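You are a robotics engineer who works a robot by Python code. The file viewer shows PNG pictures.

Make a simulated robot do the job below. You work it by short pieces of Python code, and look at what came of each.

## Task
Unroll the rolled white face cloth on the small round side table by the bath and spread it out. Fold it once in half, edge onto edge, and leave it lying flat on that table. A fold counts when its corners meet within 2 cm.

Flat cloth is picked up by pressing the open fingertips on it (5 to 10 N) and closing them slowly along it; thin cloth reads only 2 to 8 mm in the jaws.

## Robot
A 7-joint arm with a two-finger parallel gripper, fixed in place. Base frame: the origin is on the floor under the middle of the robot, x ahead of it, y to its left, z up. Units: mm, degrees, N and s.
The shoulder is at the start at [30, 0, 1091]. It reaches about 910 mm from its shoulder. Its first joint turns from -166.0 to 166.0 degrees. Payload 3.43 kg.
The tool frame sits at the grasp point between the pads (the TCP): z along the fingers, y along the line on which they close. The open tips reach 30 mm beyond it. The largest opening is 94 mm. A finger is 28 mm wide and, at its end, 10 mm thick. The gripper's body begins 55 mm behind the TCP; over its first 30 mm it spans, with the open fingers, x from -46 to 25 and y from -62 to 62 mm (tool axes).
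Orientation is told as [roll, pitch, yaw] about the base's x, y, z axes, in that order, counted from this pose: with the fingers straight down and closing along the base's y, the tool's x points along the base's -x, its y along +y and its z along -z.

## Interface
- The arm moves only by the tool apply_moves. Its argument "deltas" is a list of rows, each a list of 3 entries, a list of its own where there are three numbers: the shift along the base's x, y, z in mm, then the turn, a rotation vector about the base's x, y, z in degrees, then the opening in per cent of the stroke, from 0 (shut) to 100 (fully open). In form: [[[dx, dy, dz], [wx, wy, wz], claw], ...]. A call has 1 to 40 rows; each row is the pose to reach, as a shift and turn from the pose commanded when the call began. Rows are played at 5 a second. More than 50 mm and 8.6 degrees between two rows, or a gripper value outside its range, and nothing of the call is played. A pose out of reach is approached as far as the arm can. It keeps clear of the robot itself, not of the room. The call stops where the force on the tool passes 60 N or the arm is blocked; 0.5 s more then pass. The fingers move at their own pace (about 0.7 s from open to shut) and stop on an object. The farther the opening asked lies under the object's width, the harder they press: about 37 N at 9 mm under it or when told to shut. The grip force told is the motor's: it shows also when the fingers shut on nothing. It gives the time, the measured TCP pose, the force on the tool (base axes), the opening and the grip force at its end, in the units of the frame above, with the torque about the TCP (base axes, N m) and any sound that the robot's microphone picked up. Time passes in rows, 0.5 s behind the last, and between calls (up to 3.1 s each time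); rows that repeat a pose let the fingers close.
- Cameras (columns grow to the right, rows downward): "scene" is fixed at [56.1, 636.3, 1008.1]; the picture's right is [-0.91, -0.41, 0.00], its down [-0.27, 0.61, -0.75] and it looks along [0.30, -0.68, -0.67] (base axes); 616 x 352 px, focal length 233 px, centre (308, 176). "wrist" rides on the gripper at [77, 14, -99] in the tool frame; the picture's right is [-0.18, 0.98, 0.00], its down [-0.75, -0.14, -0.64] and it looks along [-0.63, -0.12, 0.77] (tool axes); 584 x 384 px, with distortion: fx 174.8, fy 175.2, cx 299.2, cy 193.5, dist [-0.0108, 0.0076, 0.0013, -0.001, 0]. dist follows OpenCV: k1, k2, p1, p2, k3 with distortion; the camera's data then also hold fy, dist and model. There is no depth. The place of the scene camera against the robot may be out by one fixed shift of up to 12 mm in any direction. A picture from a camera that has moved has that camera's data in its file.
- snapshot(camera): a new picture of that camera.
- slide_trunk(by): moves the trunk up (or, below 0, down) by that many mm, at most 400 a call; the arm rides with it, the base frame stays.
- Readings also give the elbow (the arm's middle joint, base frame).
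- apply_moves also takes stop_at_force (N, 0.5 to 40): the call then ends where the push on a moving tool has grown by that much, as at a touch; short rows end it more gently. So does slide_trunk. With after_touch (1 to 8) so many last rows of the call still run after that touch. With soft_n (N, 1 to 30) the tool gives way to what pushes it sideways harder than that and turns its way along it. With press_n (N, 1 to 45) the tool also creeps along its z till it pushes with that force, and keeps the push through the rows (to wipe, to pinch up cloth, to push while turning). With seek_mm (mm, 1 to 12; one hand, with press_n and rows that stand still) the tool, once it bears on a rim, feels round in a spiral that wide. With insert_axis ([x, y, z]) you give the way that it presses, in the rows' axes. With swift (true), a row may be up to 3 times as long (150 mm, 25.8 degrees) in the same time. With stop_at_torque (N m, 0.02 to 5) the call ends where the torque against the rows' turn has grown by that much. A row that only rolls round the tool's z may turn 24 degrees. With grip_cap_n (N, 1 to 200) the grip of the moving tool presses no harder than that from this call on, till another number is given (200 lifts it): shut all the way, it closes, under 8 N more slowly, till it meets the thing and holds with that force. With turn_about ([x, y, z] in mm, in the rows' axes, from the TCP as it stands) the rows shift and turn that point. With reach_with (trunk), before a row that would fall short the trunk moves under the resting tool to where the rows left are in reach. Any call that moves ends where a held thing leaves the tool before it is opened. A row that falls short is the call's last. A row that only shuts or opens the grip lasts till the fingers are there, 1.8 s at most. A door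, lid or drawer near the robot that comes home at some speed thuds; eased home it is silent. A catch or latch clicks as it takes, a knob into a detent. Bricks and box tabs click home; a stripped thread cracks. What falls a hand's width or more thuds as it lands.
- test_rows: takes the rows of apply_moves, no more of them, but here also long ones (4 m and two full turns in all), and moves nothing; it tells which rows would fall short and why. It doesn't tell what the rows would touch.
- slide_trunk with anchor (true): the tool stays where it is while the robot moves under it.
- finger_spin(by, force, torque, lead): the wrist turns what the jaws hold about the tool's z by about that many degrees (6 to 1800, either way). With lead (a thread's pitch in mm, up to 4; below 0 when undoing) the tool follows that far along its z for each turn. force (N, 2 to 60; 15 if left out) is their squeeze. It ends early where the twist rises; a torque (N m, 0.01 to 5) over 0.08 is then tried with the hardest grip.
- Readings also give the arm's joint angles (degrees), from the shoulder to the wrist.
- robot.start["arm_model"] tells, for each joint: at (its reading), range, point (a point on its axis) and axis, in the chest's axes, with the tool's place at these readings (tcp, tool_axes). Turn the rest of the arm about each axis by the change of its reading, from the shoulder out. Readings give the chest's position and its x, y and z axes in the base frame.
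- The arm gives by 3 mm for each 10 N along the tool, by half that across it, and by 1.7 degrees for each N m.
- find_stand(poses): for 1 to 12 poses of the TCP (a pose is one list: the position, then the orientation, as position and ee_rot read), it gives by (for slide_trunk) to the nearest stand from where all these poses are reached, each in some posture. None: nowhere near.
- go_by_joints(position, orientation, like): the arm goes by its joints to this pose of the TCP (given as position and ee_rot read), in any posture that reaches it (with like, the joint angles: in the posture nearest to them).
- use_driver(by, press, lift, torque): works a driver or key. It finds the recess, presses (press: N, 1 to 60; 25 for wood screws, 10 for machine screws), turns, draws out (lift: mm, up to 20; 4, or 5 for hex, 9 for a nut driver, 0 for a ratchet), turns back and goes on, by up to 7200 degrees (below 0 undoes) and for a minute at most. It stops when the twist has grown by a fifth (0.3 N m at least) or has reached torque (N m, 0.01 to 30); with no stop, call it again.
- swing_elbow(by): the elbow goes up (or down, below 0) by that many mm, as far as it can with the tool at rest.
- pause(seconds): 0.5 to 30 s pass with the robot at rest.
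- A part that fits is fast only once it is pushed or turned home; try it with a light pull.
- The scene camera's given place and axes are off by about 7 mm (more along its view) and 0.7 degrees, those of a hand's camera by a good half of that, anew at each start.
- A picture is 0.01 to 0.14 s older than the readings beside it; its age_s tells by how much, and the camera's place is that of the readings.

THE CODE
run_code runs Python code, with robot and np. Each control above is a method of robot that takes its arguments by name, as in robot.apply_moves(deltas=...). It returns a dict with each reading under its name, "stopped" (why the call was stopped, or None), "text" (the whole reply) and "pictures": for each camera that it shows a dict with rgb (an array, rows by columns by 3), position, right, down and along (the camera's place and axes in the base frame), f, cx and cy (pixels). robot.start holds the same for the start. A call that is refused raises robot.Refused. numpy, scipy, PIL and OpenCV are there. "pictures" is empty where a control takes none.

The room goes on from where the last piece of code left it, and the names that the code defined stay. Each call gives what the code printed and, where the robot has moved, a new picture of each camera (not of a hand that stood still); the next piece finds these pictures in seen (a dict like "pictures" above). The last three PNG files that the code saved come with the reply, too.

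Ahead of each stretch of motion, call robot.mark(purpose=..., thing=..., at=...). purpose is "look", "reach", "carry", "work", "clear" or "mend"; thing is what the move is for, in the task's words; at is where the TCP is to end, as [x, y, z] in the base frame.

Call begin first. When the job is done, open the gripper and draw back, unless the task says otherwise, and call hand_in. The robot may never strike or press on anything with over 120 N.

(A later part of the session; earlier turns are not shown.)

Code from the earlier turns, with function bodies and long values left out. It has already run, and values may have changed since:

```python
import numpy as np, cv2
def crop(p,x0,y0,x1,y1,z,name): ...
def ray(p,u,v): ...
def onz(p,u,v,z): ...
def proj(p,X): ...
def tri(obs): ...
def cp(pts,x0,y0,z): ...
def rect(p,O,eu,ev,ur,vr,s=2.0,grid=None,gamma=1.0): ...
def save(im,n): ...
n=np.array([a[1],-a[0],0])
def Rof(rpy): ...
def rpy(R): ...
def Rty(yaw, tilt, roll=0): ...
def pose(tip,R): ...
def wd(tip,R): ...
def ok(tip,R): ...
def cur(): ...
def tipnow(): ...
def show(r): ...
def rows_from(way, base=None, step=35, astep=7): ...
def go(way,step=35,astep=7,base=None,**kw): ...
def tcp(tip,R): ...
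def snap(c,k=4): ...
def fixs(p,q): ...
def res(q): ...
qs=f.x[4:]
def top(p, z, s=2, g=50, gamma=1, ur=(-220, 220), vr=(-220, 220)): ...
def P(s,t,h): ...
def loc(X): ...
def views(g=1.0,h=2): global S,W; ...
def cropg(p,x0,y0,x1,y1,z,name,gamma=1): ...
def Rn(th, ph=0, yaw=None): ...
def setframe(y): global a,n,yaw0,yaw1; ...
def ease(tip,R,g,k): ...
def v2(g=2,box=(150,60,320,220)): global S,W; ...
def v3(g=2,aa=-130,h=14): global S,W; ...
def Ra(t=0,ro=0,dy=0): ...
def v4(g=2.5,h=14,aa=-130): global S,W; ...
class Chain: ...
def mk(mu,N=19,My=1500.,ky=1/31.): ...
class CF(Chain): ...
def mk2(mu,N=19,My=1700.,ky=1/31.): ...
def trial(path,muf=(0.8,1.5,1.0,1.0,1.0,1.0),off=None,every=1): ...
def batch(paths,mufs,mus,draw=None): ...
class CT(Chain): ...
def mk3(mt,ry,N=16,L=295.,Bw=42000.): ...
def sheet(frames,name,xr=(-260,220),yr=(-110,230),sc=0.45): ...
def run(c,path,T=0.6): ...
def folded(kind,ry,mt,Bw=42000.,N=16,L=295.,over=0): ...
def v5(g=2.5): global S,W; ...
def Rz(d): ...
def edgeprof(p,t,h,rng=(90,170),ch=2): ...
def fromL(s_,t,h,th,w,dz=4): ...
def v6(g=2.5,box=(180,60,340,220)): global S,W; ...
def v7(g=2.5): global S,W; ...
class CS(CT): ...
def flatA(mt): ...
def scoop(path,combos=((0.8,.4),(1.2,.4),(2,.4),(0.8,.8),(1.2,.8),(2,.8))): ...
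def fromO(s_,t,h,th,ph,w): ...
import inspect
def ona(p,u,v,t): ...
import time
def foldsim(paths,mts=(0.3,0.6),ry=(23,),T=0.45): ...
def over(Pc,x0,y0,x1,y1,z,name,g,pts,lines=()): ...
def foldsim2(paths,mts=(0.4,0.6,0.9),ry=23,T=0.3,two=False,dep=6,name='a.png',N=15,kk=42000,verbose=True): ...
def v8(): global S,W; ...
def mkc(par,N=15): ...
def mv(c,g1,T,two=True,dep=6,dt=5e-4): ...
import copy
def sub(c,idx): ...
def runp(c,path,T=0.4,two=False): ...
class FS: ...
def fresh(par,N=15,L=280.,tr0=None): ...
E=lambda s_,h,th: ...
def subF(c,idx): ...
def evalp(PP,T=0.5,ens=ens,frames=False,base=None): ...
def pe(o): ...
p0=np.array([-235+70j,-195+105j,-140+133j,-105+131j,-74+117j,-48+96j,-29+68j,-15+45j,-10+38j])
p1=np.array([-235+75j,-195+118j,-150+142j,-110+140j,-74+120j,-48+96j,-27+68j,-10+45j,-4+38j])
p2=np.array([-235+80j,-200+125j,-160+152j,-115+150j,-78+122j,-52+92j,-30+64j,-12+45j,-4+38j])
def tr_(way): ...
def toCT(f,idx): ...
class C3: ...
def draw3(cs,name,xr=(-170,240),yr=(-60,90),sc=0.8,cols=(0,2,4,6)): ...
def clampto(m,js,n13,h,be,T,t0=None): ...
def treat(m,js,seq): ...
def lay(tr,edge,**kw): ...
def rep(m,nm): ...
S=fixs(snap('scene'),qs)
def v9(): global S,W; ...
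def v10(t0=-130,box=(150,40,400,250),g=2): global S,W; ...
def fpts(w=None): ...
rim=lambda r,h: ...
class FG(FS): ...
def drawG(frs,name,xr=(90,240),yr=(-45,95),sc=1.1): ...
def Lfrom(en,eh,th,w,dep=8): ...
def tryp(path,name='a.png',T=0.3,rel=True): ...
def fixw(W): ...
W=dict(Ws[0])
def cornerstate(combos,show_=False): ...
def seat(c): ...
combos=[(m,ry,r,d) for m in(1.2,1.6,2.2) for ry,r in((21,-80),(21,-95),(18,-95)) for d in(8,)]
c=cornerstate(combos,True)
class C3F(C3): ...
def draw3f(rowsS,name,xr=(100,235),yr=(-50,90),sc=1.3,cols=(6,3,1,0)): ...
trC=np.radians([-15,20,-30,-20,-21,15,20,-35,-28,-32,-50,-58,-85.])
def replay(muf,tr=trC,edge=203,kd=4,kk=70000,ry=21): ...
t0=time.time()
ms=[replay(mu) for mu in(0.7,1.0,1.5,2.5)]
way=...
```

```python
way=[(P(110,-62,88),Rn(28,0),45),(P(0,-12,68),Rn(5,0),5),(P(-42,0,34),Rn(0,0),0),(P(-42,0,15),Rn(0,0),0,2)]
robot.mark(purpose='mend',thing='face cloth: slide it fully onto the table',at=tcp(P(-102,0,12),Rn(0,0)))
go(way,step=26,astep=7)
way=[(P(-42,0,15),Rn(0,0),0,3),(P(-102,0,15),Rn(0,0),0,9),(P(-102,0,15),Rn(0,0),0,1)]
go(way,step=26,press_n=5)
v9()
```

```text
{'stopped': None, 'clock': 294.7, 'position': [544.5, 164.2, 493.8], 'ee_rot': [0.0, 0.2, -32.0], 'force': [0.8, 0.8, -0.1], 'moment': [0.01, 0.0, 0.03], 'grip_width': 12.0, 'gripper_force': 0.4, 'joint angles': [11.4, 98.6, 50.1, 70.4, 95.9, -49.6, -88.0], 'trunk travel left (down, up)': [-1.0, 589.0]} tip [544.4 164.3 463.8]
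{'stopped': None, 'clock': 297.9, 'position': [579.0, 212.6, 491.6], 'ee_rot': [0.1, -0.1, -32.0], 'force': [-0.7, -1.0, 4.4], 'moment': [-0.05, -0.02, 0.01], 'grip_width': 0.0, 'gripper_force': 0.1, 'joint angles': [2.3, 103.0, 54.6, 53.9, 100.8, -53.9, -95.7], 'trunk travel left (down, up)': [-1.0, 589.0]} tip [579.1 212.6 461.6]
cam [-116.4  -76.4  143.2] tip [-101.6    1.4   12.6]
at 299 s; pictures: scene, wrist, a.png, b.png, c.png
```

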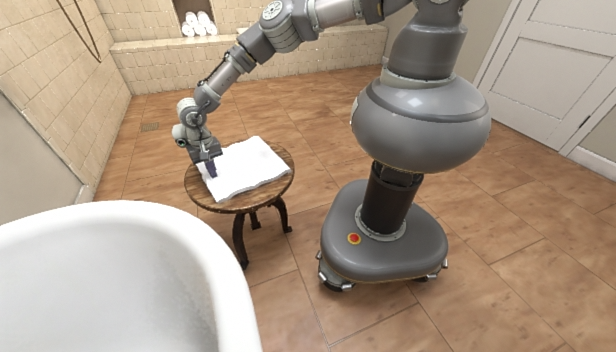

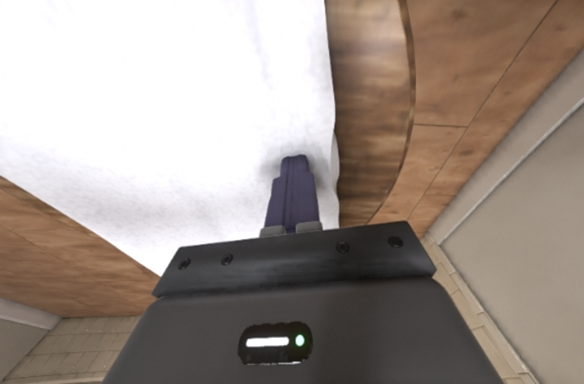

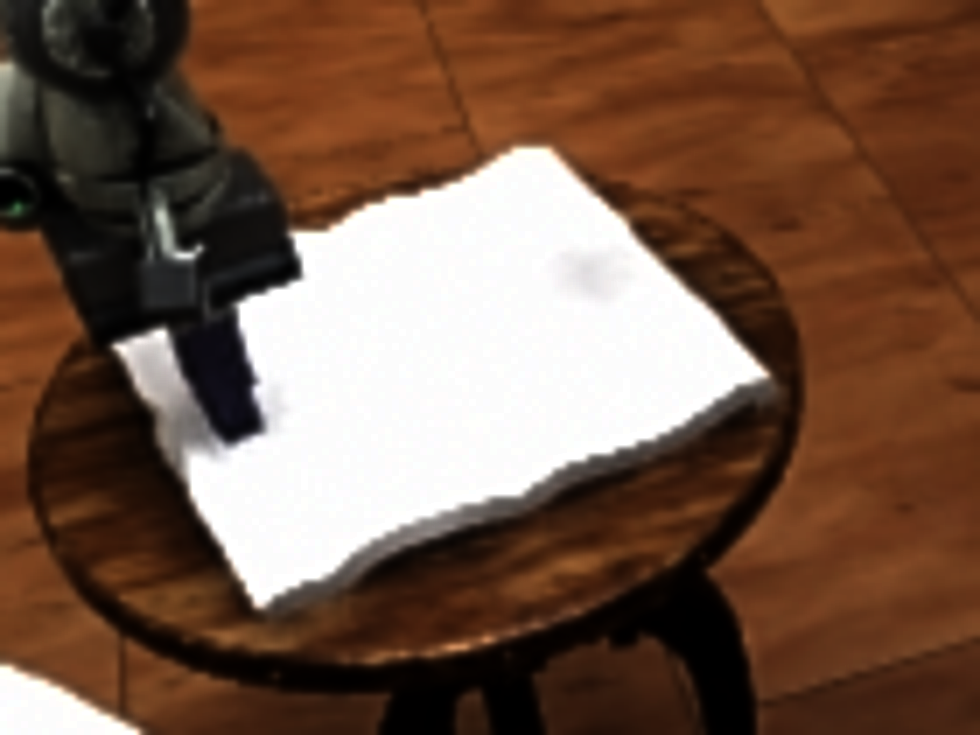

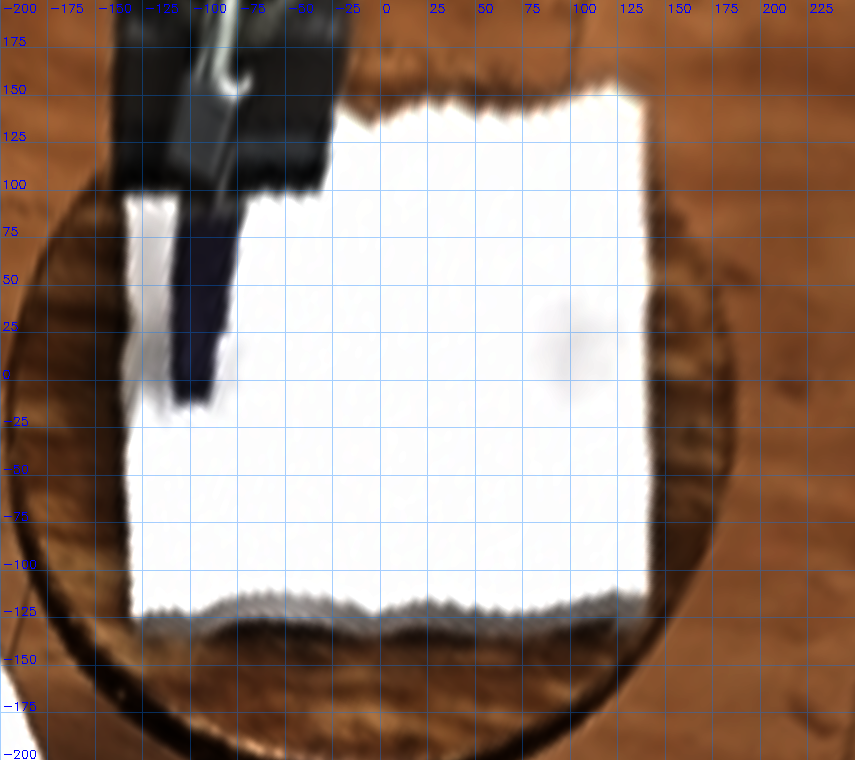

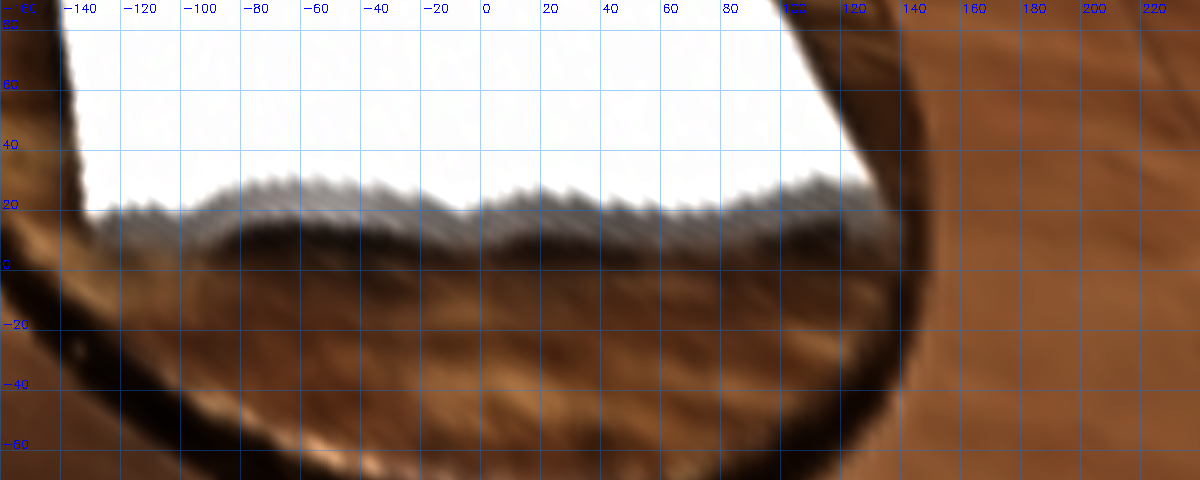

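```python
trD=np.radians([-15,25,-30,-25,-25,30,5,-35,-28,-30,-40,-50,-100.])
def U2G(un,t,uh,th,w):
    r=np.radians(th);return (un+w*np.cos(r),t,uh-w*np.sin(r),th,w)
def flatm(tr=trD,kd=4,kk=60000,ry=20,edge=143):
    m=C3F(tr*np.r_[np.ones(12),0.55],n0=edge-280,kd=kd,kk=kk,ry=ry,mu=0.9);m.rest(0.1)
    t1=np.where(m.row==13,tr[-1],m.tr0);t0=m.tr.copy()
    for k in range(400): m.tr=np.where(m.row==13,t0+(t1-t0)*k/399,m.tr);m.step()
    m.rest(0.2);return m
m0=flatm();print(m0.G[12:,0].round(),m0.G[12:,6].round())
def brake(m,t,err=0,muf=1.2,seq=None,T=0.15):
    m=copy.deepcopy(m);m.muf=muf;j=int(round(t/20+6.5));ne=m.G[14,j,0]+err;fr=[]
    seq=seq or SEQ
    G=[U2G(ne+dn,t,h,th,w) for dn,h,th,w in seq];m.fingers(G[0])
    for g in G[1:]: m.gto(g,T);fr.append((m.G.copy(),m.Gf.copy()))
    m.Gf=None;m.rest(0.3);fr.append((m.G.copy(),None))
    print('err',err,'muf',muf,'rest13',np.degrees(m.tr[m.row==13][:7]).round(),'edge h',m.G[14,:7,2].round(),'n13 h',m.G[13,:7,2].round());return m,fr
SEQ=[(-23,32,12,42),(-29,13,12,42),(-29,13,15,33),(-29,13,-3,30),(-29,15.5,-18,26),(-29,18,-35,19),(-29,20,-42,16),(-33,40,-20,40)]
t0=time.time();R_=[brake(m0,-110,e,mu)[1] for e,mu in((0,1.2),(4,1.2),(-4,1.2),(0,0.7),(0,2))];print(time.time()-t0)
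draw3f(R_,'a.png',xr=(70,175),yr=(-8,65),sc=1.5,cols=(6,3,1,0))
```

```text
[[ 101. -130.   20.]
 [ 120. -130.   25.]
 [ 129. -130.    7.]] [[102. -10.  17.]
 [121. -10.  22.]
 [134. -10.   6.]]
err 0 muf 1.2 rest13 [-100. -100. -100. -100. -100. -100. -100.] edge h [7. 6. 6. 6. 6. 6. 6.] n13 h [24. 23. 23. 22. 22. 22. 22.]
err 4 muf 1.2 rest13 [-100. -100. -100. -100. -100. -100. -100.] edge h [7. 6. 6. 6. 6. 6. 6.] n13 h [24. 24. 23. 23. 22. 22. 22.]
err -4 muf 1.2 rest13 [-100. -100. -100. -100. -100. -100. -100.] edge h [7. 6. 6. 6. 6. 6. 6.] n13 h [24. 23. 23. 23. 23. 23. 23.]
err 0 muf 0.7 rest13 [-100. -100. -100. -100. -100. -100. -100.] edge h [7. 6. 6. 6. 6. 6. 6.] n13 h [24. 23. 23. 22. 22. 22. 22.]
err 0 muf 2 rest13 [-100. -100. -100. -100. -100. -100. -100.] edge h [7. 6. 6. 6. 6. 6. 6.] n13 h [24. 23. 23. 22. 22. 22. 22.]
8.286324977874756
at 299 s; pictures: a.png
```

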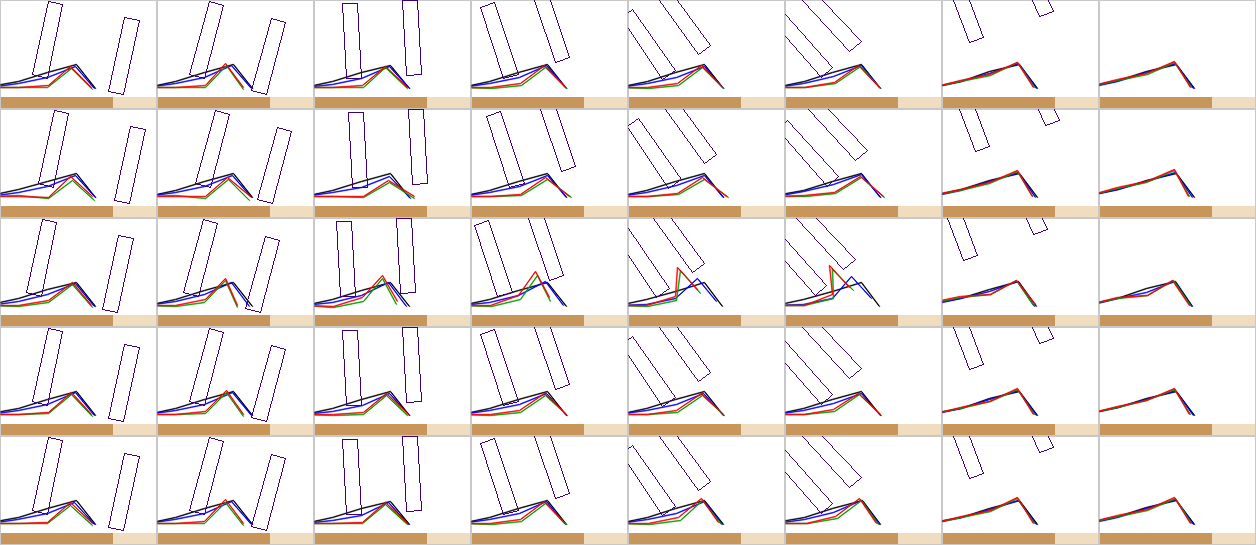

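```python
def brake(m,t,err=0,muf=1.2,seq=None,T=0.15):
    m=copy.deepcopy(m);m.muf=muf;j=int(round(t/20+6.5));ne=m.G[13,j,0]+err;fr=[]
    seq=seq or SEQ
    G=[U2G(ne+dn,t,h,th,w) for dn,h,th,w in seq];m.fingers(G[0])
    for g in G[1:]: m.gto(g,T);fr.append((m.G.copy(),m.Gf.copy()))
    m.Gf=None;m.rest(0.3);fr.append((m.G.copy(),None))
    print('err',err,'muf',muf,'rest13',np.degrees(m.tr[m.row==13][:7]).round(),'r12',np.degrees(m.tr[m.row==12][:4]).round(),'edge h',m.G[14,:7,2].round(),'n13 h',m.G[13,:7,2].round());return m,fr
SEQ=[(-3,34,10,44),(-6,12.5,10,44),(-6,12.5,15,32),(-6,12.5,-3,29),(-6,15,-18,25),(-6,17.5,-35,18),(-6,19,-42,15),(-10,40,-20,40)]
t0=time.time();R_=[brake(m0,-110,e,mu)[1] for e,mu in((0,1.2),(3,1.2),(-3,1.2),(0,0.7),(0,2))];print(time.time()-t0)
draw3f(R_,'a.png',xr=(70,175),yr=(-8,65),sc=1.5,cols=(6,3,1,0))
```

```text
err 0 muf 1.2 rest13 [ -85.  -98. -100. -100. -100. -100. -100.] r12 [-31. -32. -42. -50.] edge h [7. 6. 6. 6. 6. 6. 6.] n13 h [24. 24. 23. 23. 22. 22. 22.]
err 3 muf 1.2 rest13 [ -67.  -82. -100. -100. -100. -100. -100.] r12 [-40. -41. -48. -50.] edge h [7. 6. 6. 6. 6. 6. 6.] n13 h [24. 23. 23. 22. 22. 22. 22.]
err -3 muf 1.2 rest13 [-100. -100. -100. -100. -100. -100. -100.] r12 [-22. -25. -37. -50.] edge h [7. 6. 6. 6. 6. 6. 6.] n13 h [25. 24. 23. 23. 22. 22. 22.]
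err 0 muf 0.7 rest13 [ -96. -100. -100. -100. -100. -100. -100.] r12 [-29. -30. -40. -50.] edge h [7. 6. 6. 6. 6. 6. 6.] n13 h [25. 24. 23. 23. 22. 22. 22.]
err 0 muf 2 rest13 [ -81.  -93. -100. -100. -100. -100. -100.] r12 [-32. -32. -42. -50.] edge h [7. 6. 6. 6. 6. 6. 6.] n13 h [24. 23. 23. 22. 22. 22. 22.]
14.709407329559326
at 299 s; pictures: a.png
```

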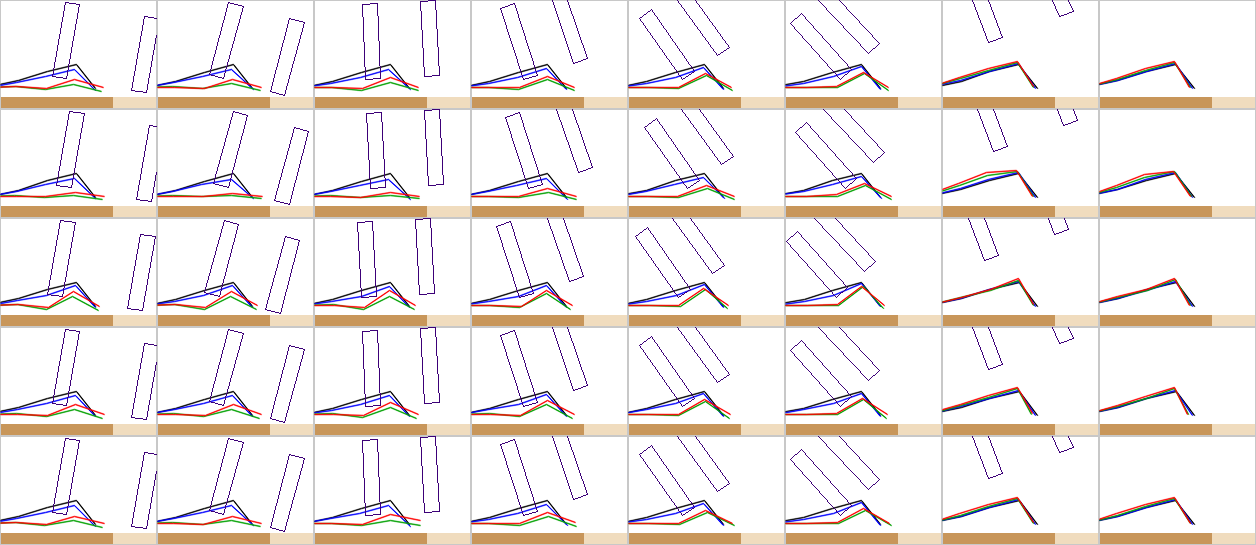

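```python
SEQ=[(-3,34,10,44),(-5,9.5,10,44),(-5,9.5,12,27),(-5,9.5,-6,24),(-5,11.5,-20,21),(-5,14,-35,16),(-5,16,-42,13),(-10,40,-20,40)]
t0=time.time();R_=[brake(m0,-110,e,mu)[1] for e,mu in((0,1.2),(3,1.2),(-3,1.2),(0,0.7),(0,2))];print(time.time()-t0)
draw3f(R_,'a.png',xr=(70,175),yr=(-8,65),sc=1.5,cols=(6,3,1,0))
```

```text
err 0 muf 1.2 rest13 [ -62.  -73.  -96. -100. -100. -100. -100.] r12 [-37. -37. -40. -50.] edge h [7. 7. 6. 6. 6. 6. 6.] n13 h [22. 22. 22. 22. 22. 22. 22.]
err 3 muf 1.2 rest13 [ -44.  -59.  -87. -100. -100. -100. -100.] r12 [-39. -41. -47. -50.] edge h [7. 7. 6. 6. 6. 6. 6.] n13 h [21. 20. 21. 21. 22. 22. 22.]
err -3 muf 1.2 rest13 [ -94.  -98. -100. -100. -100. -100. -100.] r12 [-20. -24. -35. -49.] edge h [7. 6. 6. 6. 6. 6. 6.] n13 h [24. 24. 23. 23. 22. 22. 22.]
err 0 muf 0.7 rest13 [ -67.  -79. -100. -100. -100. -100. -100.] r12 [-37. -35. -40. -50.] edge h [7. 6. 6. 6. 6. 6. 6.] n13 h [23. 22. 22. 22. 22. 22. 22.]
err 0 muf 2 rest13 [ -60.  -71.  -95. -100. -100. -100. -100.] r12 [-37. -37. -41. -50.] edge h [7. 7. 6. 6. 6. 6. 6.] n13 h [22. 22. 22. 22. 22. 22. 22.]
13.102464437484741
at 299 s; pictures: a.png
```

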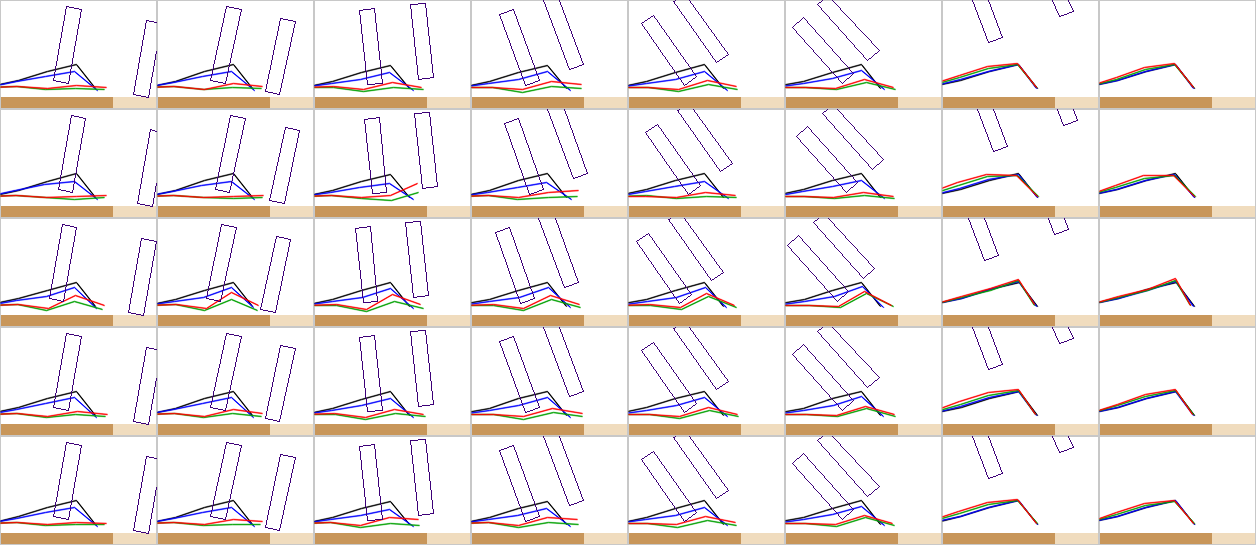

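```python
class C3P(C3F):
    def step(s,dt=7e-4):
        if s.Gf is not None:
            Ln,Lt,Lh,_,w=s.Gf;p=s.Sf@s.x;lo=p-[Ln,Lt,Lh];f=np.zeros_like(p)
            for k in range(2):
                l_=lo-[0,(w/2+4.5)*(2*k-1),0];q=np.stack([np.clip(l_[:,0],-12,12),np.clip(l_[:,1],-3,3),np.maximum(l_[:,2],1.5)],1)
                dd=l_-q;dn=np.sqrt((dd*dd).sum(1))+1e-9;nr=dd/dn[:,None];fn=6*np.maximum(0,8.5-dn)
                if s.pl[k] is None: s.pl[k]=l_
                dl=l_-s.pl[k];s.pl[k]=l_;fn=np.maximum(0,fn-0.004*(dl*nr).sum(1)/dt*(fn>0))
                ft=s.ff[k]-6*dl;ft-=(ft*nr).sum(1)[:,None]*nr;mm=np.sqrt((ft*ft).sum(1))+1e-9;s.ff[k]=ft*np.minimum(1,s.muf*fn/mm)[:,None];f+=fn[:,None]*nr+s.ff[k]
            s.v+=dt*9810*(s.SfT@f)
        C3.step(s,dt)
trE=np.radians([-15,25,-30,-25,-25,30,5,-35,-28,-30,-40,-50,-85.])
m0=flatm(trE,kk=60000);print(m0.G[13,:,2].round())
def pats(m,cs,w,dn=0):
    m=copy.deepcopy(m);m.__class__=C3P;m.muf=1.3;n13=m.G[13,6,0]+dn
    for t in cs:
        m.fingers((n13+3,t,33,0,w));m.gto((n13-3,t,19,0,w),0.15);m.gto((n13-3,t,11,0,w),0.12);m.gto((n13-3,t,33,0,w),0.15)
    m.Gf=None;m.rest(0.2);print(cs,w,'rest',np.degrees(m.tr[m.row==13]).round().astype(int).tolist(),'n13 h',m.G[13,:,2].round().astype(int).tolist(),'n12',m.G[12,[0,6],2].round());return m
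m3=pats(m0,(-95,0,95),37);m4=pats(m0,(-100,-33,33,100),25);m5=pats(m0,(-80,-40,40,80),71)
draw3([m0.G,m3.G,m4.G,m5.G],'a.png',xr=(-150,160),yr=(-5,40),sc=3)
```

```text
[23. 21. 21. 20. 20. 20. 19. 19. 19. 19. 18. 18. 16. 14.]
(-95, 0, 95) 37 rest [-62, -63, -66, -81, -74, -65, -62, -65, -79, -73, -64, -60, -60] n13 h [20, 19, 19, 18, 18, 18, 18, 17, 18, 17, 17, 16, 15, 13] n12 [18. 15.]
(-100, -33, 33, 100) 25 rest [-61, -59, -69, -71, -62, -64, -71, -64, -62, -74, -65, -57, -58] n13 h [20, 19, 18, 18, 18, 18, 17, 17, 17, 17, 17, 16, 15, 13] n12 [18. 15.]
(-80, -40, 40, 80) 71 rest [-70, -80, -75, -79, -76, -78, -74, -80, -75, -77, -72, -73, -65] n13 h [21, 20, 20, 19, 19, 19, 19, 19, 18, 18, 18, 17, 16, 13] n12 [18. 15.]
at 299 s; pictures: a.png
```

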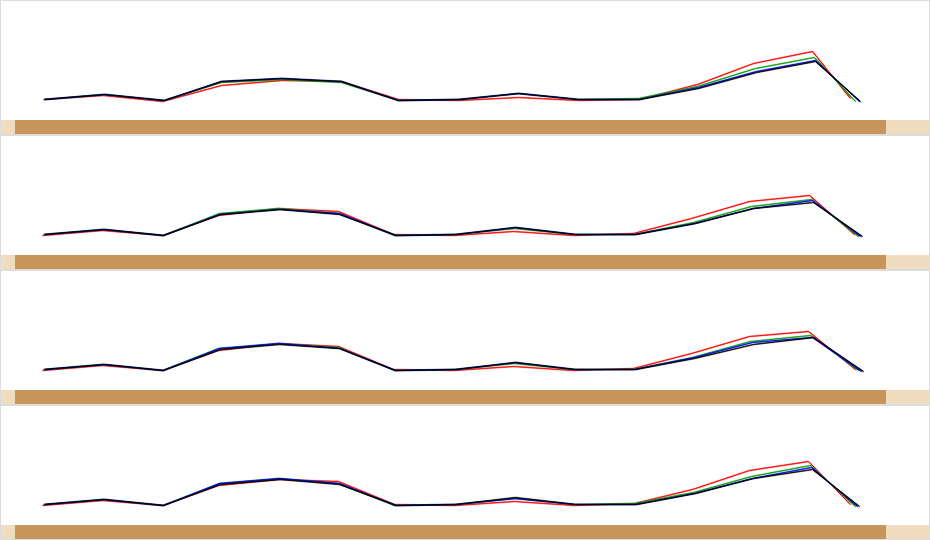

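```python
def pats2(m,cs,w,off):
    m=copy.deepcopy(m);m.__class__=C3P;m.muf=1.3;n13=m.G[13,6,0]+off
    for t in cs:
        m.fingers((n13,t,30,0,w));m.gto((n13,t,10.5,0,w),0.2);m.gto((n13,t,30,0,w),0.12)
    m.Gf=None;m.rest(0.1);print('r12',np.degrees(m.tr[m.row==12]).round().astype(int).tolist(),'r11',np.degrees(m.tr[m.row==11]).round().astype(int).tolist(),'n13 h',m.G[13,:,2].round().astype(int).tolist());return m
ma=pats2(m0,(-95,0,95),37,-35);mb=pats(ma,(-95,0,95),37)
draw3([m0.G,m3.G,ma.G,mb.G],'a.png',xr=(-150,160),yr=(-5,40),sc=3)
def mk2d(trs,pars,edge=140):
    B=len(trs);par=np.array(pars,float);tr=np.array(trs)
    c=FS(np.tile(np.stack([np.arange(15)*20.+edge-277,np.full(15,7.)],1),(B,1,1)),tr,par[:,0],par[:,1],par[:,2],20.)
    t0=np.maximum(tr,-c.ty)
    for k in range(500): c.tr=t0*min(1,k/400);c.step(7e-4)
    for k in range(500): c.tr=t0+(tr-t0)*min(1,k/400);c.step(7e-4)
    return c
pars=[(0.6,20,60000),(0.9,20,60000),(0.9,20,75000),(1.2,20,75000)]
def avg(m): return np.array([m.tr[m.row==i].mean() for i in range(1,14)])
for nm,m in(('none',m0),('pats',m3),('two',mb)):
    base=mk2d([avg(m)]*4,pars);print(nm,'arch',(base.z[:,-4:].imag.max(1)-7).round())
    pe(evalp([p0,p1,p2],ens=[0,1,2,3],base=base))
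```

```text
r12 [-27, -29, -31, -39, -38, -34, -33, -34, -40, -40, -38, -38, -43] r11 [-40, -40, -40, -40, -40, -40, -40, -40, -40, -40, -40, -40, -40] n13 h [22, 21, 21, 20, 20, 20, 20, 19, 19, 19, 19, 18, 17, 15]
(-95, 0, 95) 37 rest [-64, -66, -69, -84, -79, -67, -64, -67, -81, -78, -66, -62, -61] n13 h [20, 19, 19, 18, 18, 18, 18, 18, 18, 18, 17, 16, 15, 13] n12 [16. 14.]
none arch [15. 13. 16. 14.]
0 mis [-13, -11, -13, -11] dz [33, 30, 33, 30] amax [18, 15, 17, 16] hmax [40, 36, 39, 37] slide [0, 0, 0, 0] arch [17, 15, 17, 15]
1 mis [-11, -7, -15, -12] dz [36, 32, 37, 36] amax [19, 16, 23, 19] hmax [43, 38, 44, 43] slide [0, 0, 0, 0] arch [19, 16, 20, 18]
2 mis [-13, -12, -4, -5] dz [37, 34, 40, 40] amax [23, 18, 29, 29] hmax [43, 41, 47, 47] slide [0, 0, 0, 1] arch [21, 18, 27, 27]
pats arch [11. 10. 12. 10.]
0 mis [-11, -11, -11, -11] dz [31, 27, 31, 27] amax [15, 12, 15, 12] hmax [37, 33, 38, 34] slide [0, 0, 0, 0] arch [14, 12, 14, 12]
1 mis [-7, -7, -8, -7] dz [30, 27, 32, 29] amax [14, 12, 15, 14] hmax [37, 34, 38, 36] slide [0, 0, 0, 0] arch [14, 11, 14, 13]
2 mis [-10, -9, -12, -11] dz [32, 28, 34, 31] amax [15, 13, 16, 15] hmax [38, 35, 40, 37] slide [0, 0, 0, 0] arch [15, 12, 16, 14]
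two arch [10.  9. 11. 10.]
0 mis [-11, -11, -11, -11] dz [29, 26, 28, 26] amax [14, 12, 14, 12] hmax [35, 33, 35, 33] slide [0, 0, 0, 0] arch [14, 11, 13, 11]
1 mis [-7, -7, -7, -8] dz [29, 27, 29, 27] amax [14, 11, 14, 12] hmax [36, 33, 36, 34] slide [0, 0, 0, 0] arch [13, 11, 13, 12]
2 mis [-9, -9, -11, -11] dz [29, 27, 29, 28] amax [14, 12, 14, 13] hmax [36, 34, 35, 34] slide [0, 0, 0, 0] arch [14, 12, 14, 13]
at 299 s; pictures: a.png
```

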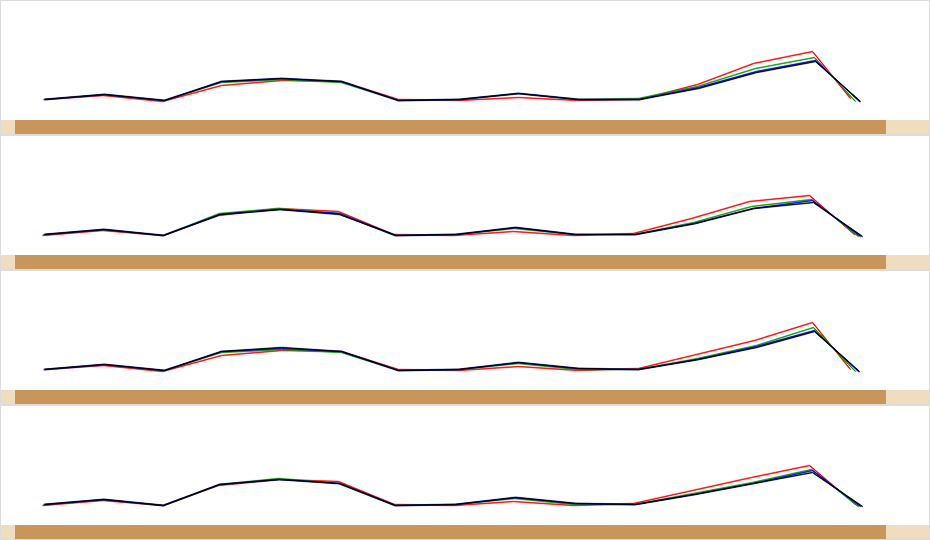

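```python
Rm=lambda f:Rz(-90*f)@Rn(0,0)
way=[(P(-100,0,40),Rn(0,0),5),(P(-30,-28,66),Rm(0.33),25),(P(50,-65,66),Rm(0.7),39),(P(116,-95,44),Rm(1),39)]
print(np.abs(Rm(1)-Ra()).max(),robot.test_rows(deltas=rows_from(way,None,45,8))['text'])
robot.mark(purpose='work',thing='face cloth: pat the curled edge flat',at=tcp(P(113,-95,12),Ra()))
go(way,step=28,astep=8)
def v11(zs=18):
    global W,S
    W=fixw(snap('wrist'));Ss=[fixs(snap('scene'),qs) for i in range(3)];S=dict(Ss[0]);S['rgb']=np.mean([x['rgb'] for x in Ss],0).round().astype(np.uint8)
    print('cam',loc(W['position']),'tip',loc(tipnow()))
    cropg(S,180,115,320,220,7,'a.png',2.5)
    save(top(W,449+zs,2.6,20,4,ur=(20,210),vr=(-180,180)),'b.png')
    save(rect(S,P(0,-130,0),n,[0,0,1],(-160,200),(-20,70),3.4,20,2),'c.png')
v11()
```

```text
1.1102230246251565e-16 every row is in reach
{'stopped': None, 'clock': 302.0, 'position': [380.6, 80.3, 520.6], 'ee_rot': [0.2, 0.0, -121.9], 'force': [0.5, 0.5, -1.0], 'moment': [0.01, 0.01, 0.01], 'grip_width': 36.9, 'gripper_force': 0.0, 'joint angles': [27.1, 87.7, 39.8, 113.6, 66.7, -44.1, 37.4], 'trunk travel left (down, up)': [-1.0, 589.0]} tip [380.7  80.2 490.6]
cam [ 37.7 -84.6 171.6] tip [115.8 -96.7  41.6]
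at 302 s; pictures: scene, wrist, a.png, b.png, c.png
```

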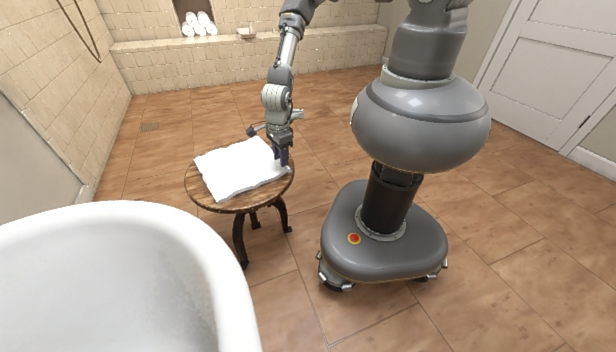

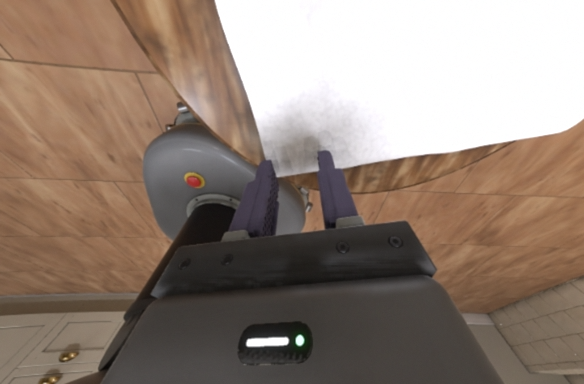

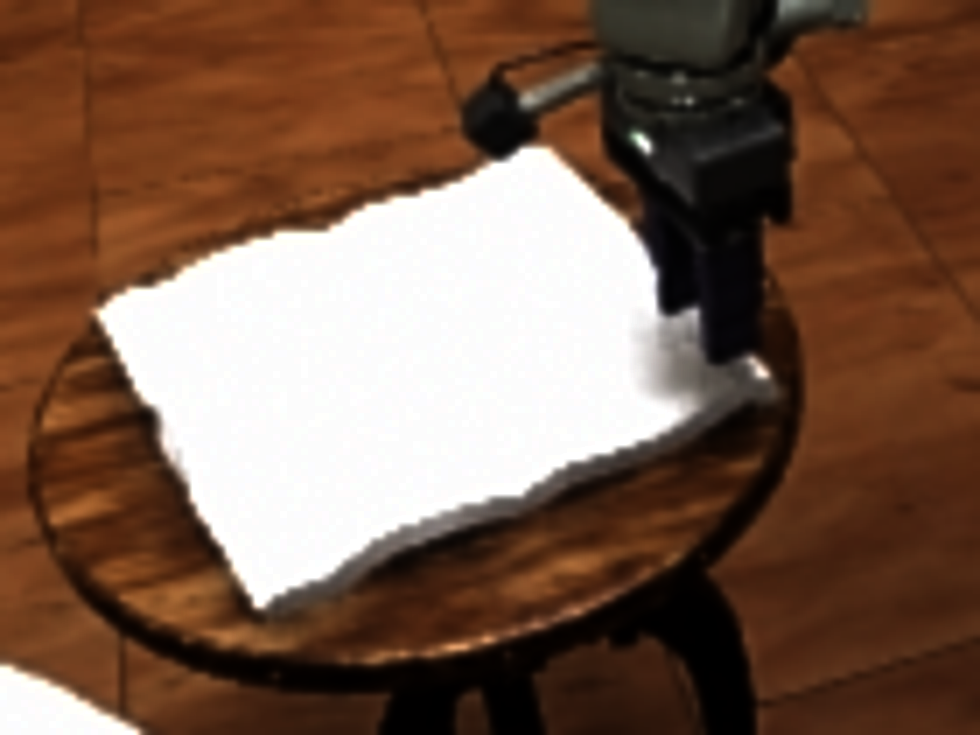

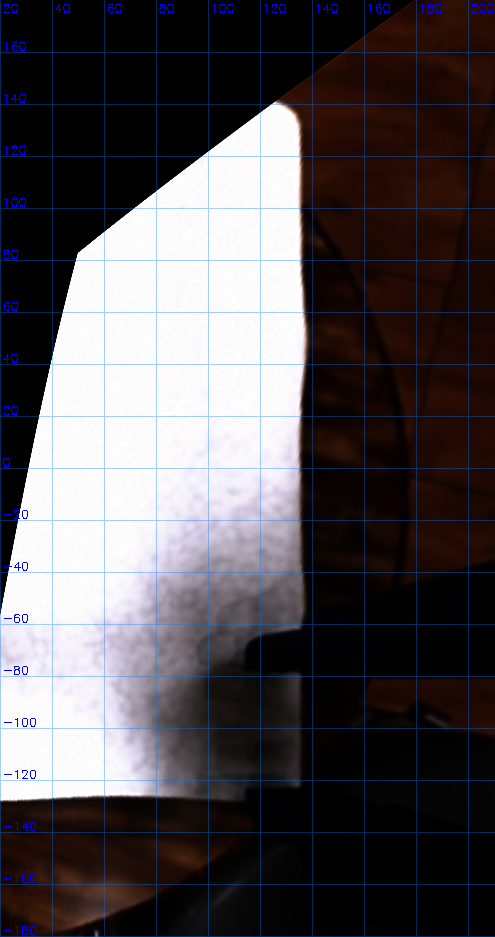

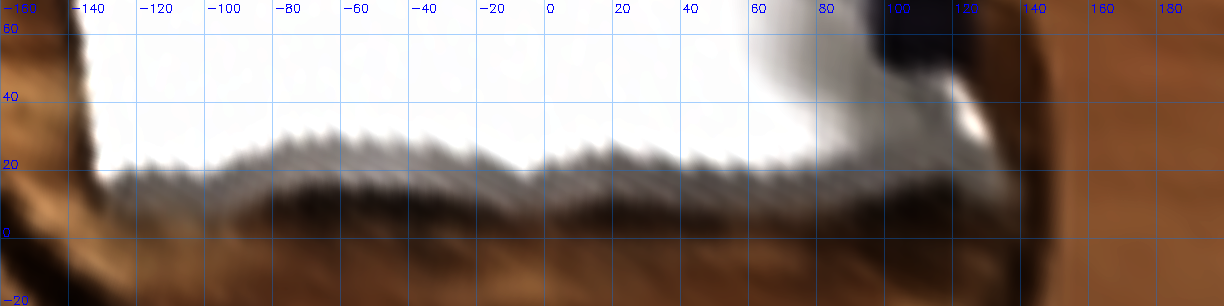

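```python
way=[(P(117,-93,31),Ra(),39),(P(112,-93,20),Ra(),39),(P(112,-93,11.5),Ra(),39,2),(P(112,-93,11.5),Ra(),39,1)]
go(way,step=12)
v11(14)
```

```text
{'stopped': None, 'clock': 303.4, 'position': [387.8, 81.1, 492.1], 'ee_rot': [-0.3, 0.2, -122.2], 'force': [-0.2, -0.1, 2.3], 'moment': [-0.04, 0.0, -0.02], 'grip_width': 36.9, 'gripper_force': 0.1, 'joint angles': [26.4, 91.1, 38.9, 109.0, 66.9, -42.8, 35.4], 'trunk travel left (down, up)': [-1.0, 589.0]} tip [387.7  81.3 462.1]
cam [ 34.3 -76.1 143.2] tip [111.2 -91.3  13.1]
at 303 s; pictures: scene, wrist, a.png, b.png, c.png
```

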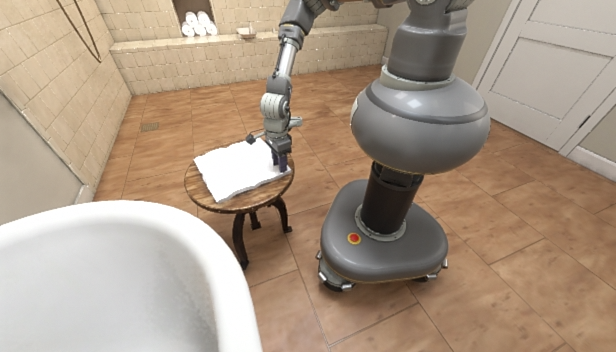

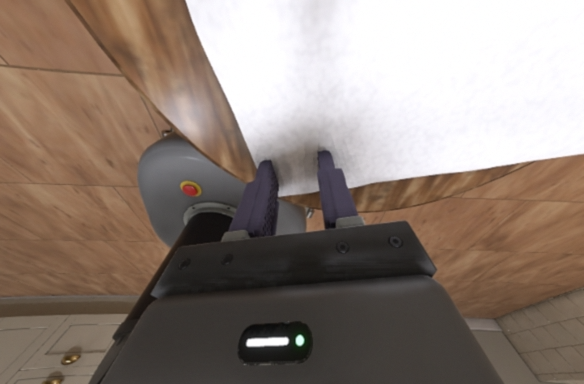

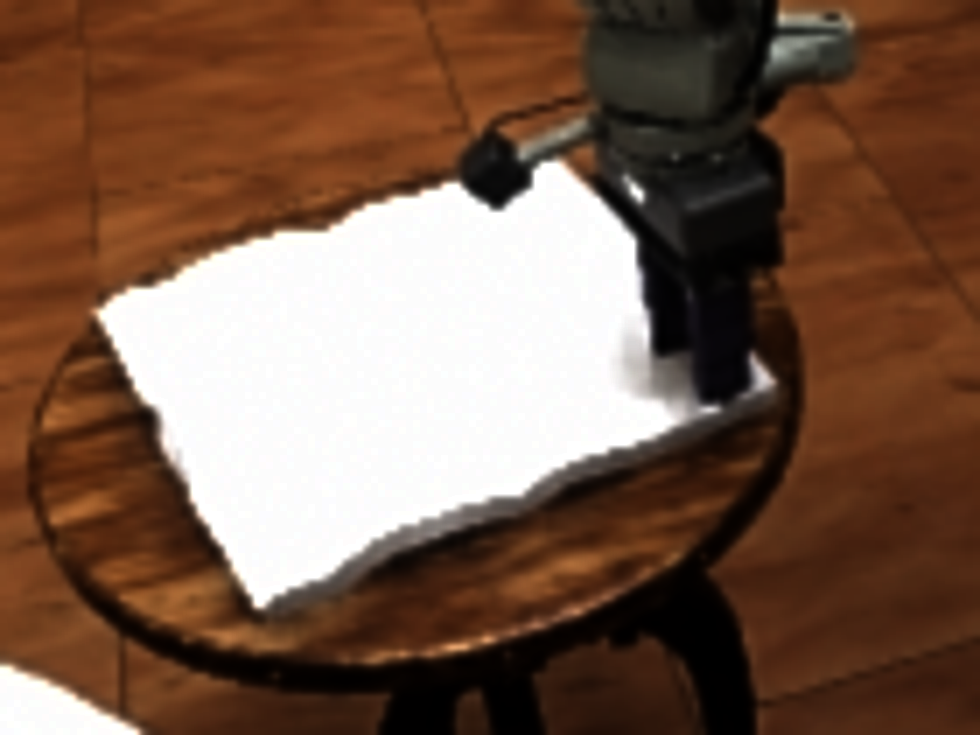

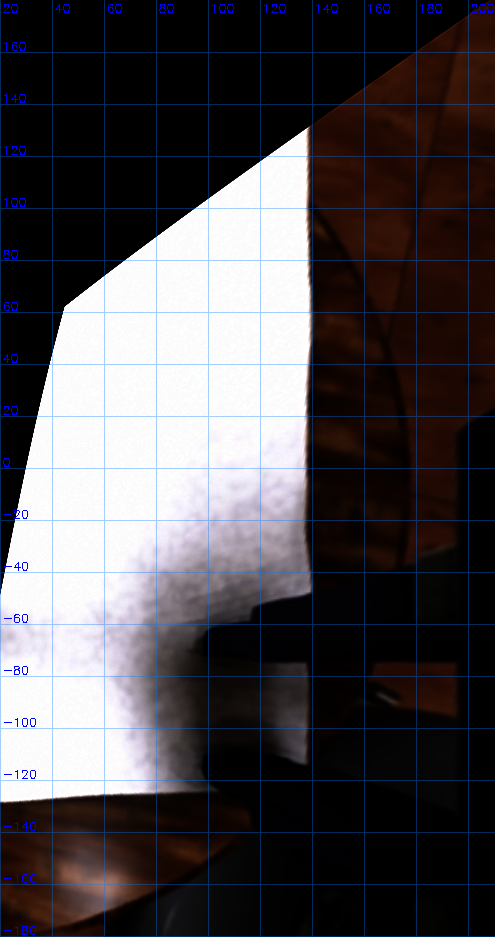

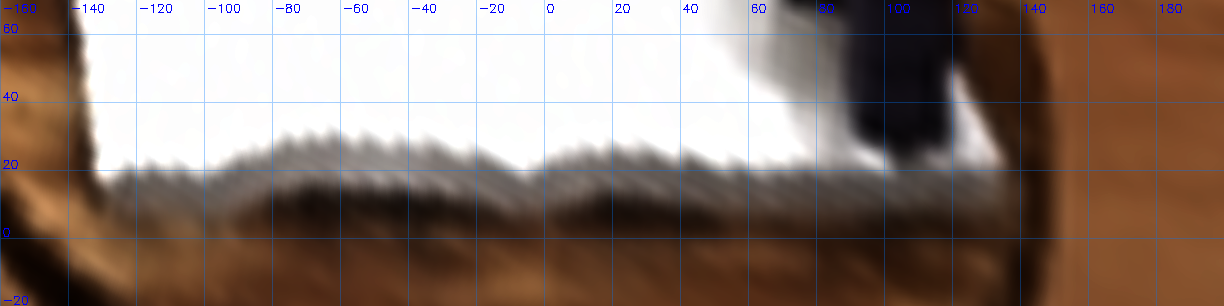

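```python
way=[]
for t0_,t in((-92,3),(3,99)):
    way+=[(P(112,t0_,30),Ra(),39),(P(115,(t0_+t)/2,44),Ra(),39),(P(117,t,33),Ra(),39),(P(113,t,20),Ra(),39),(P(113,t,11.3),Ra(),39,2),(P(113,t,11.3),Ra(),39,2)]
way+=[(P(113,99,32),Ra(),39),(P(108,85,56),Ra(),45)]
robot.mark(purpose='work',thing='face cloth: pat the curled edge flat',at=tcp(P(113,99,12),Ra()))
go(way,step=26)
v11(18)
```

```text
{'stopped': None, 'clock': 308.6, 'position': [538.2, -9.9, 534.9], 'ee_rot': [0.2, -0.1, -121.7], 'force': [-0.2, 0.0, 1.2], 'moment': [-0.06, 0.03, -0.01], 'grip_width': 41.9, 'gripper_force': 0.1, 'joint angles': [31.1, 88.1, 43.7, 85.0, 97.8, -44.3, -8.4], 'trunk travel left (down, up)': [-1.0, 589.0]} tip [538.3 -10.  504.9]
cam [ 30.   98.6 186. ] tip [108.9  84.7  55.9]
at 309 s; pictures: scene, wrist, a.png, b.png, c.png
```

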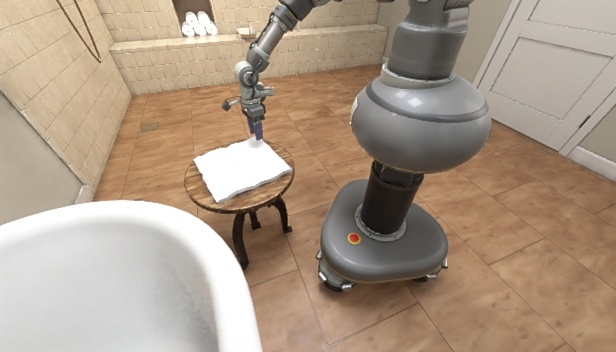

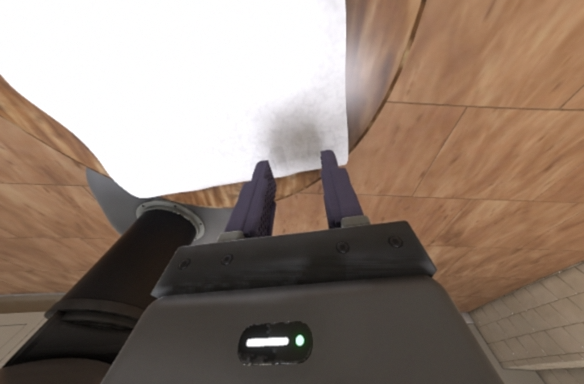

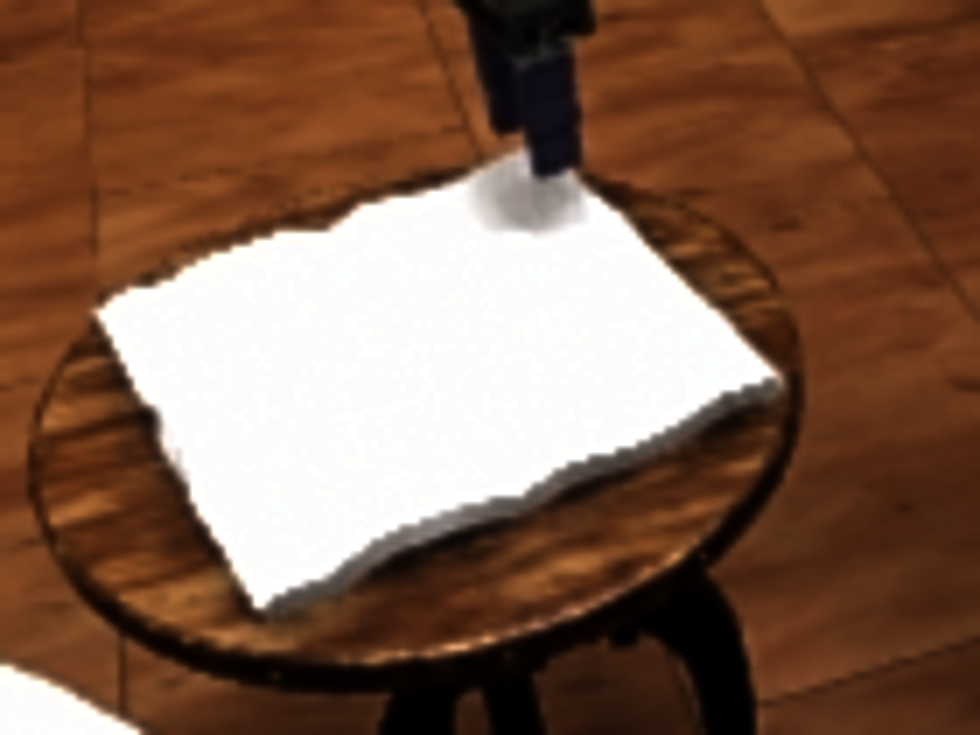

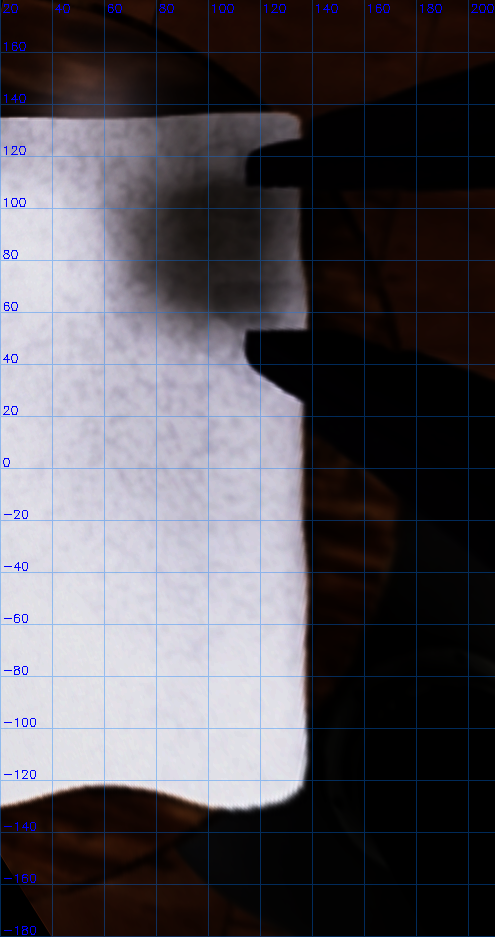

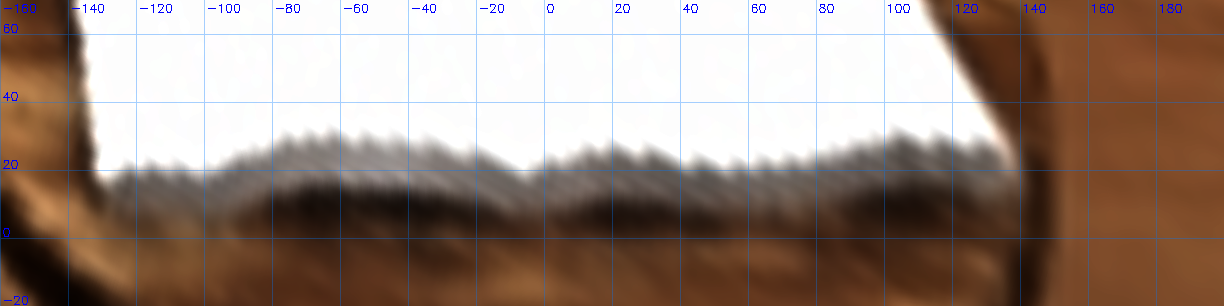

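```python
import textwrap
def patched(f,reps):
    src=textwrap.dedent(inspect.getsource(f))
    for x,y in reps:
        assert x in src,x
        src=src.replace(x,y)
    ns={};exec(src,globals(),ns);return ns[f.__name__]
DT=3.5e-4
class H3(C3F): pass
H3.base=patched(C3.step,[('dt=7e-4','dt=DT'),('5*(10-dn)','20*(10-dn)'),('s.ft-5*dt*pv','s.ft-20*dt*pv'),('0.006*vn','0.01*vn')])
H3.step=patched(C3F.step,[('dt=7e-4','dt=DT'),('fn=6*','fn=30*'),('-6*dl','-30*dl'),('C3.step(s,dt)','s.base(dt)')])
H3.gto=patched(C3F.gto,[('7e-4','DT')]);H3.rest=patched(C3.rest,[('7e-4','DT')])
mh=copy.deepcopy(m3);mh.__class__=H3;mh.K=mh.K*2;mh.Gf=None;mh.rest(0.1)
SEQ=[(-2,30,14,42),(-4,12.6,16,42),(-4,12.6,19,29),(-4,12.8,0,27),(-5,14.5,-16,23),(-6,17,-32,17),(-7,19,-42,14),(-12,40,-20,40)]
t0=time.time();R_=[brake(mh,-110,e,mu,T=0.1)[1] for e,mu in((0,1.2),(3,1.2),(-3,1.2),(0,2))];print(time.time()-t0)
draw3f(R_,'a.png',xr=(70,175),yr=(-8,65),sc=1.5,cols=(6,3,1,0))
```

```text
err 0 muf 1.2 rest13 [ 32.  13. -13. -42. -69. -65. -62.] r12 [-42. -42. -49. -48.] edge h [7. 7. 7. 7. 7. 7. 7.] n13 h [ 7.  7.  9. 12. 15. 17. 17.]
err 3 muf 1.2 rest13 [-50. -56. -66. -81. -74. -65. -62.] r12 [-42. -42. -49. -48.] edge h [7. 7. 7. 7. 7. 7. 7.] n13 h [20. 20. 19. 19. 19. 19. 18.]
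err -3 muf 1.2 rest13 [ 33.  14.  -9. -38. -65. -65. -62.] r12 [-42. -42. -49. -48.] edge h [7. 7. 7. 7. 7. 7. 7.] n13 h [ 7.  7.  9. 12. 15. 16. 17.]
err 0 muf 2 rest13 [ 45.  20.  -8. -38. -67. -65. -62.] r12 [-42. -42. -49. -48.] edge h [7. 7. 7. 7. 7. 7. 7.] n13 h [ 7.  7.  9. 12. 15. 16. 17.]
10.2454195022583
at 309 s; pictures: a.png
```

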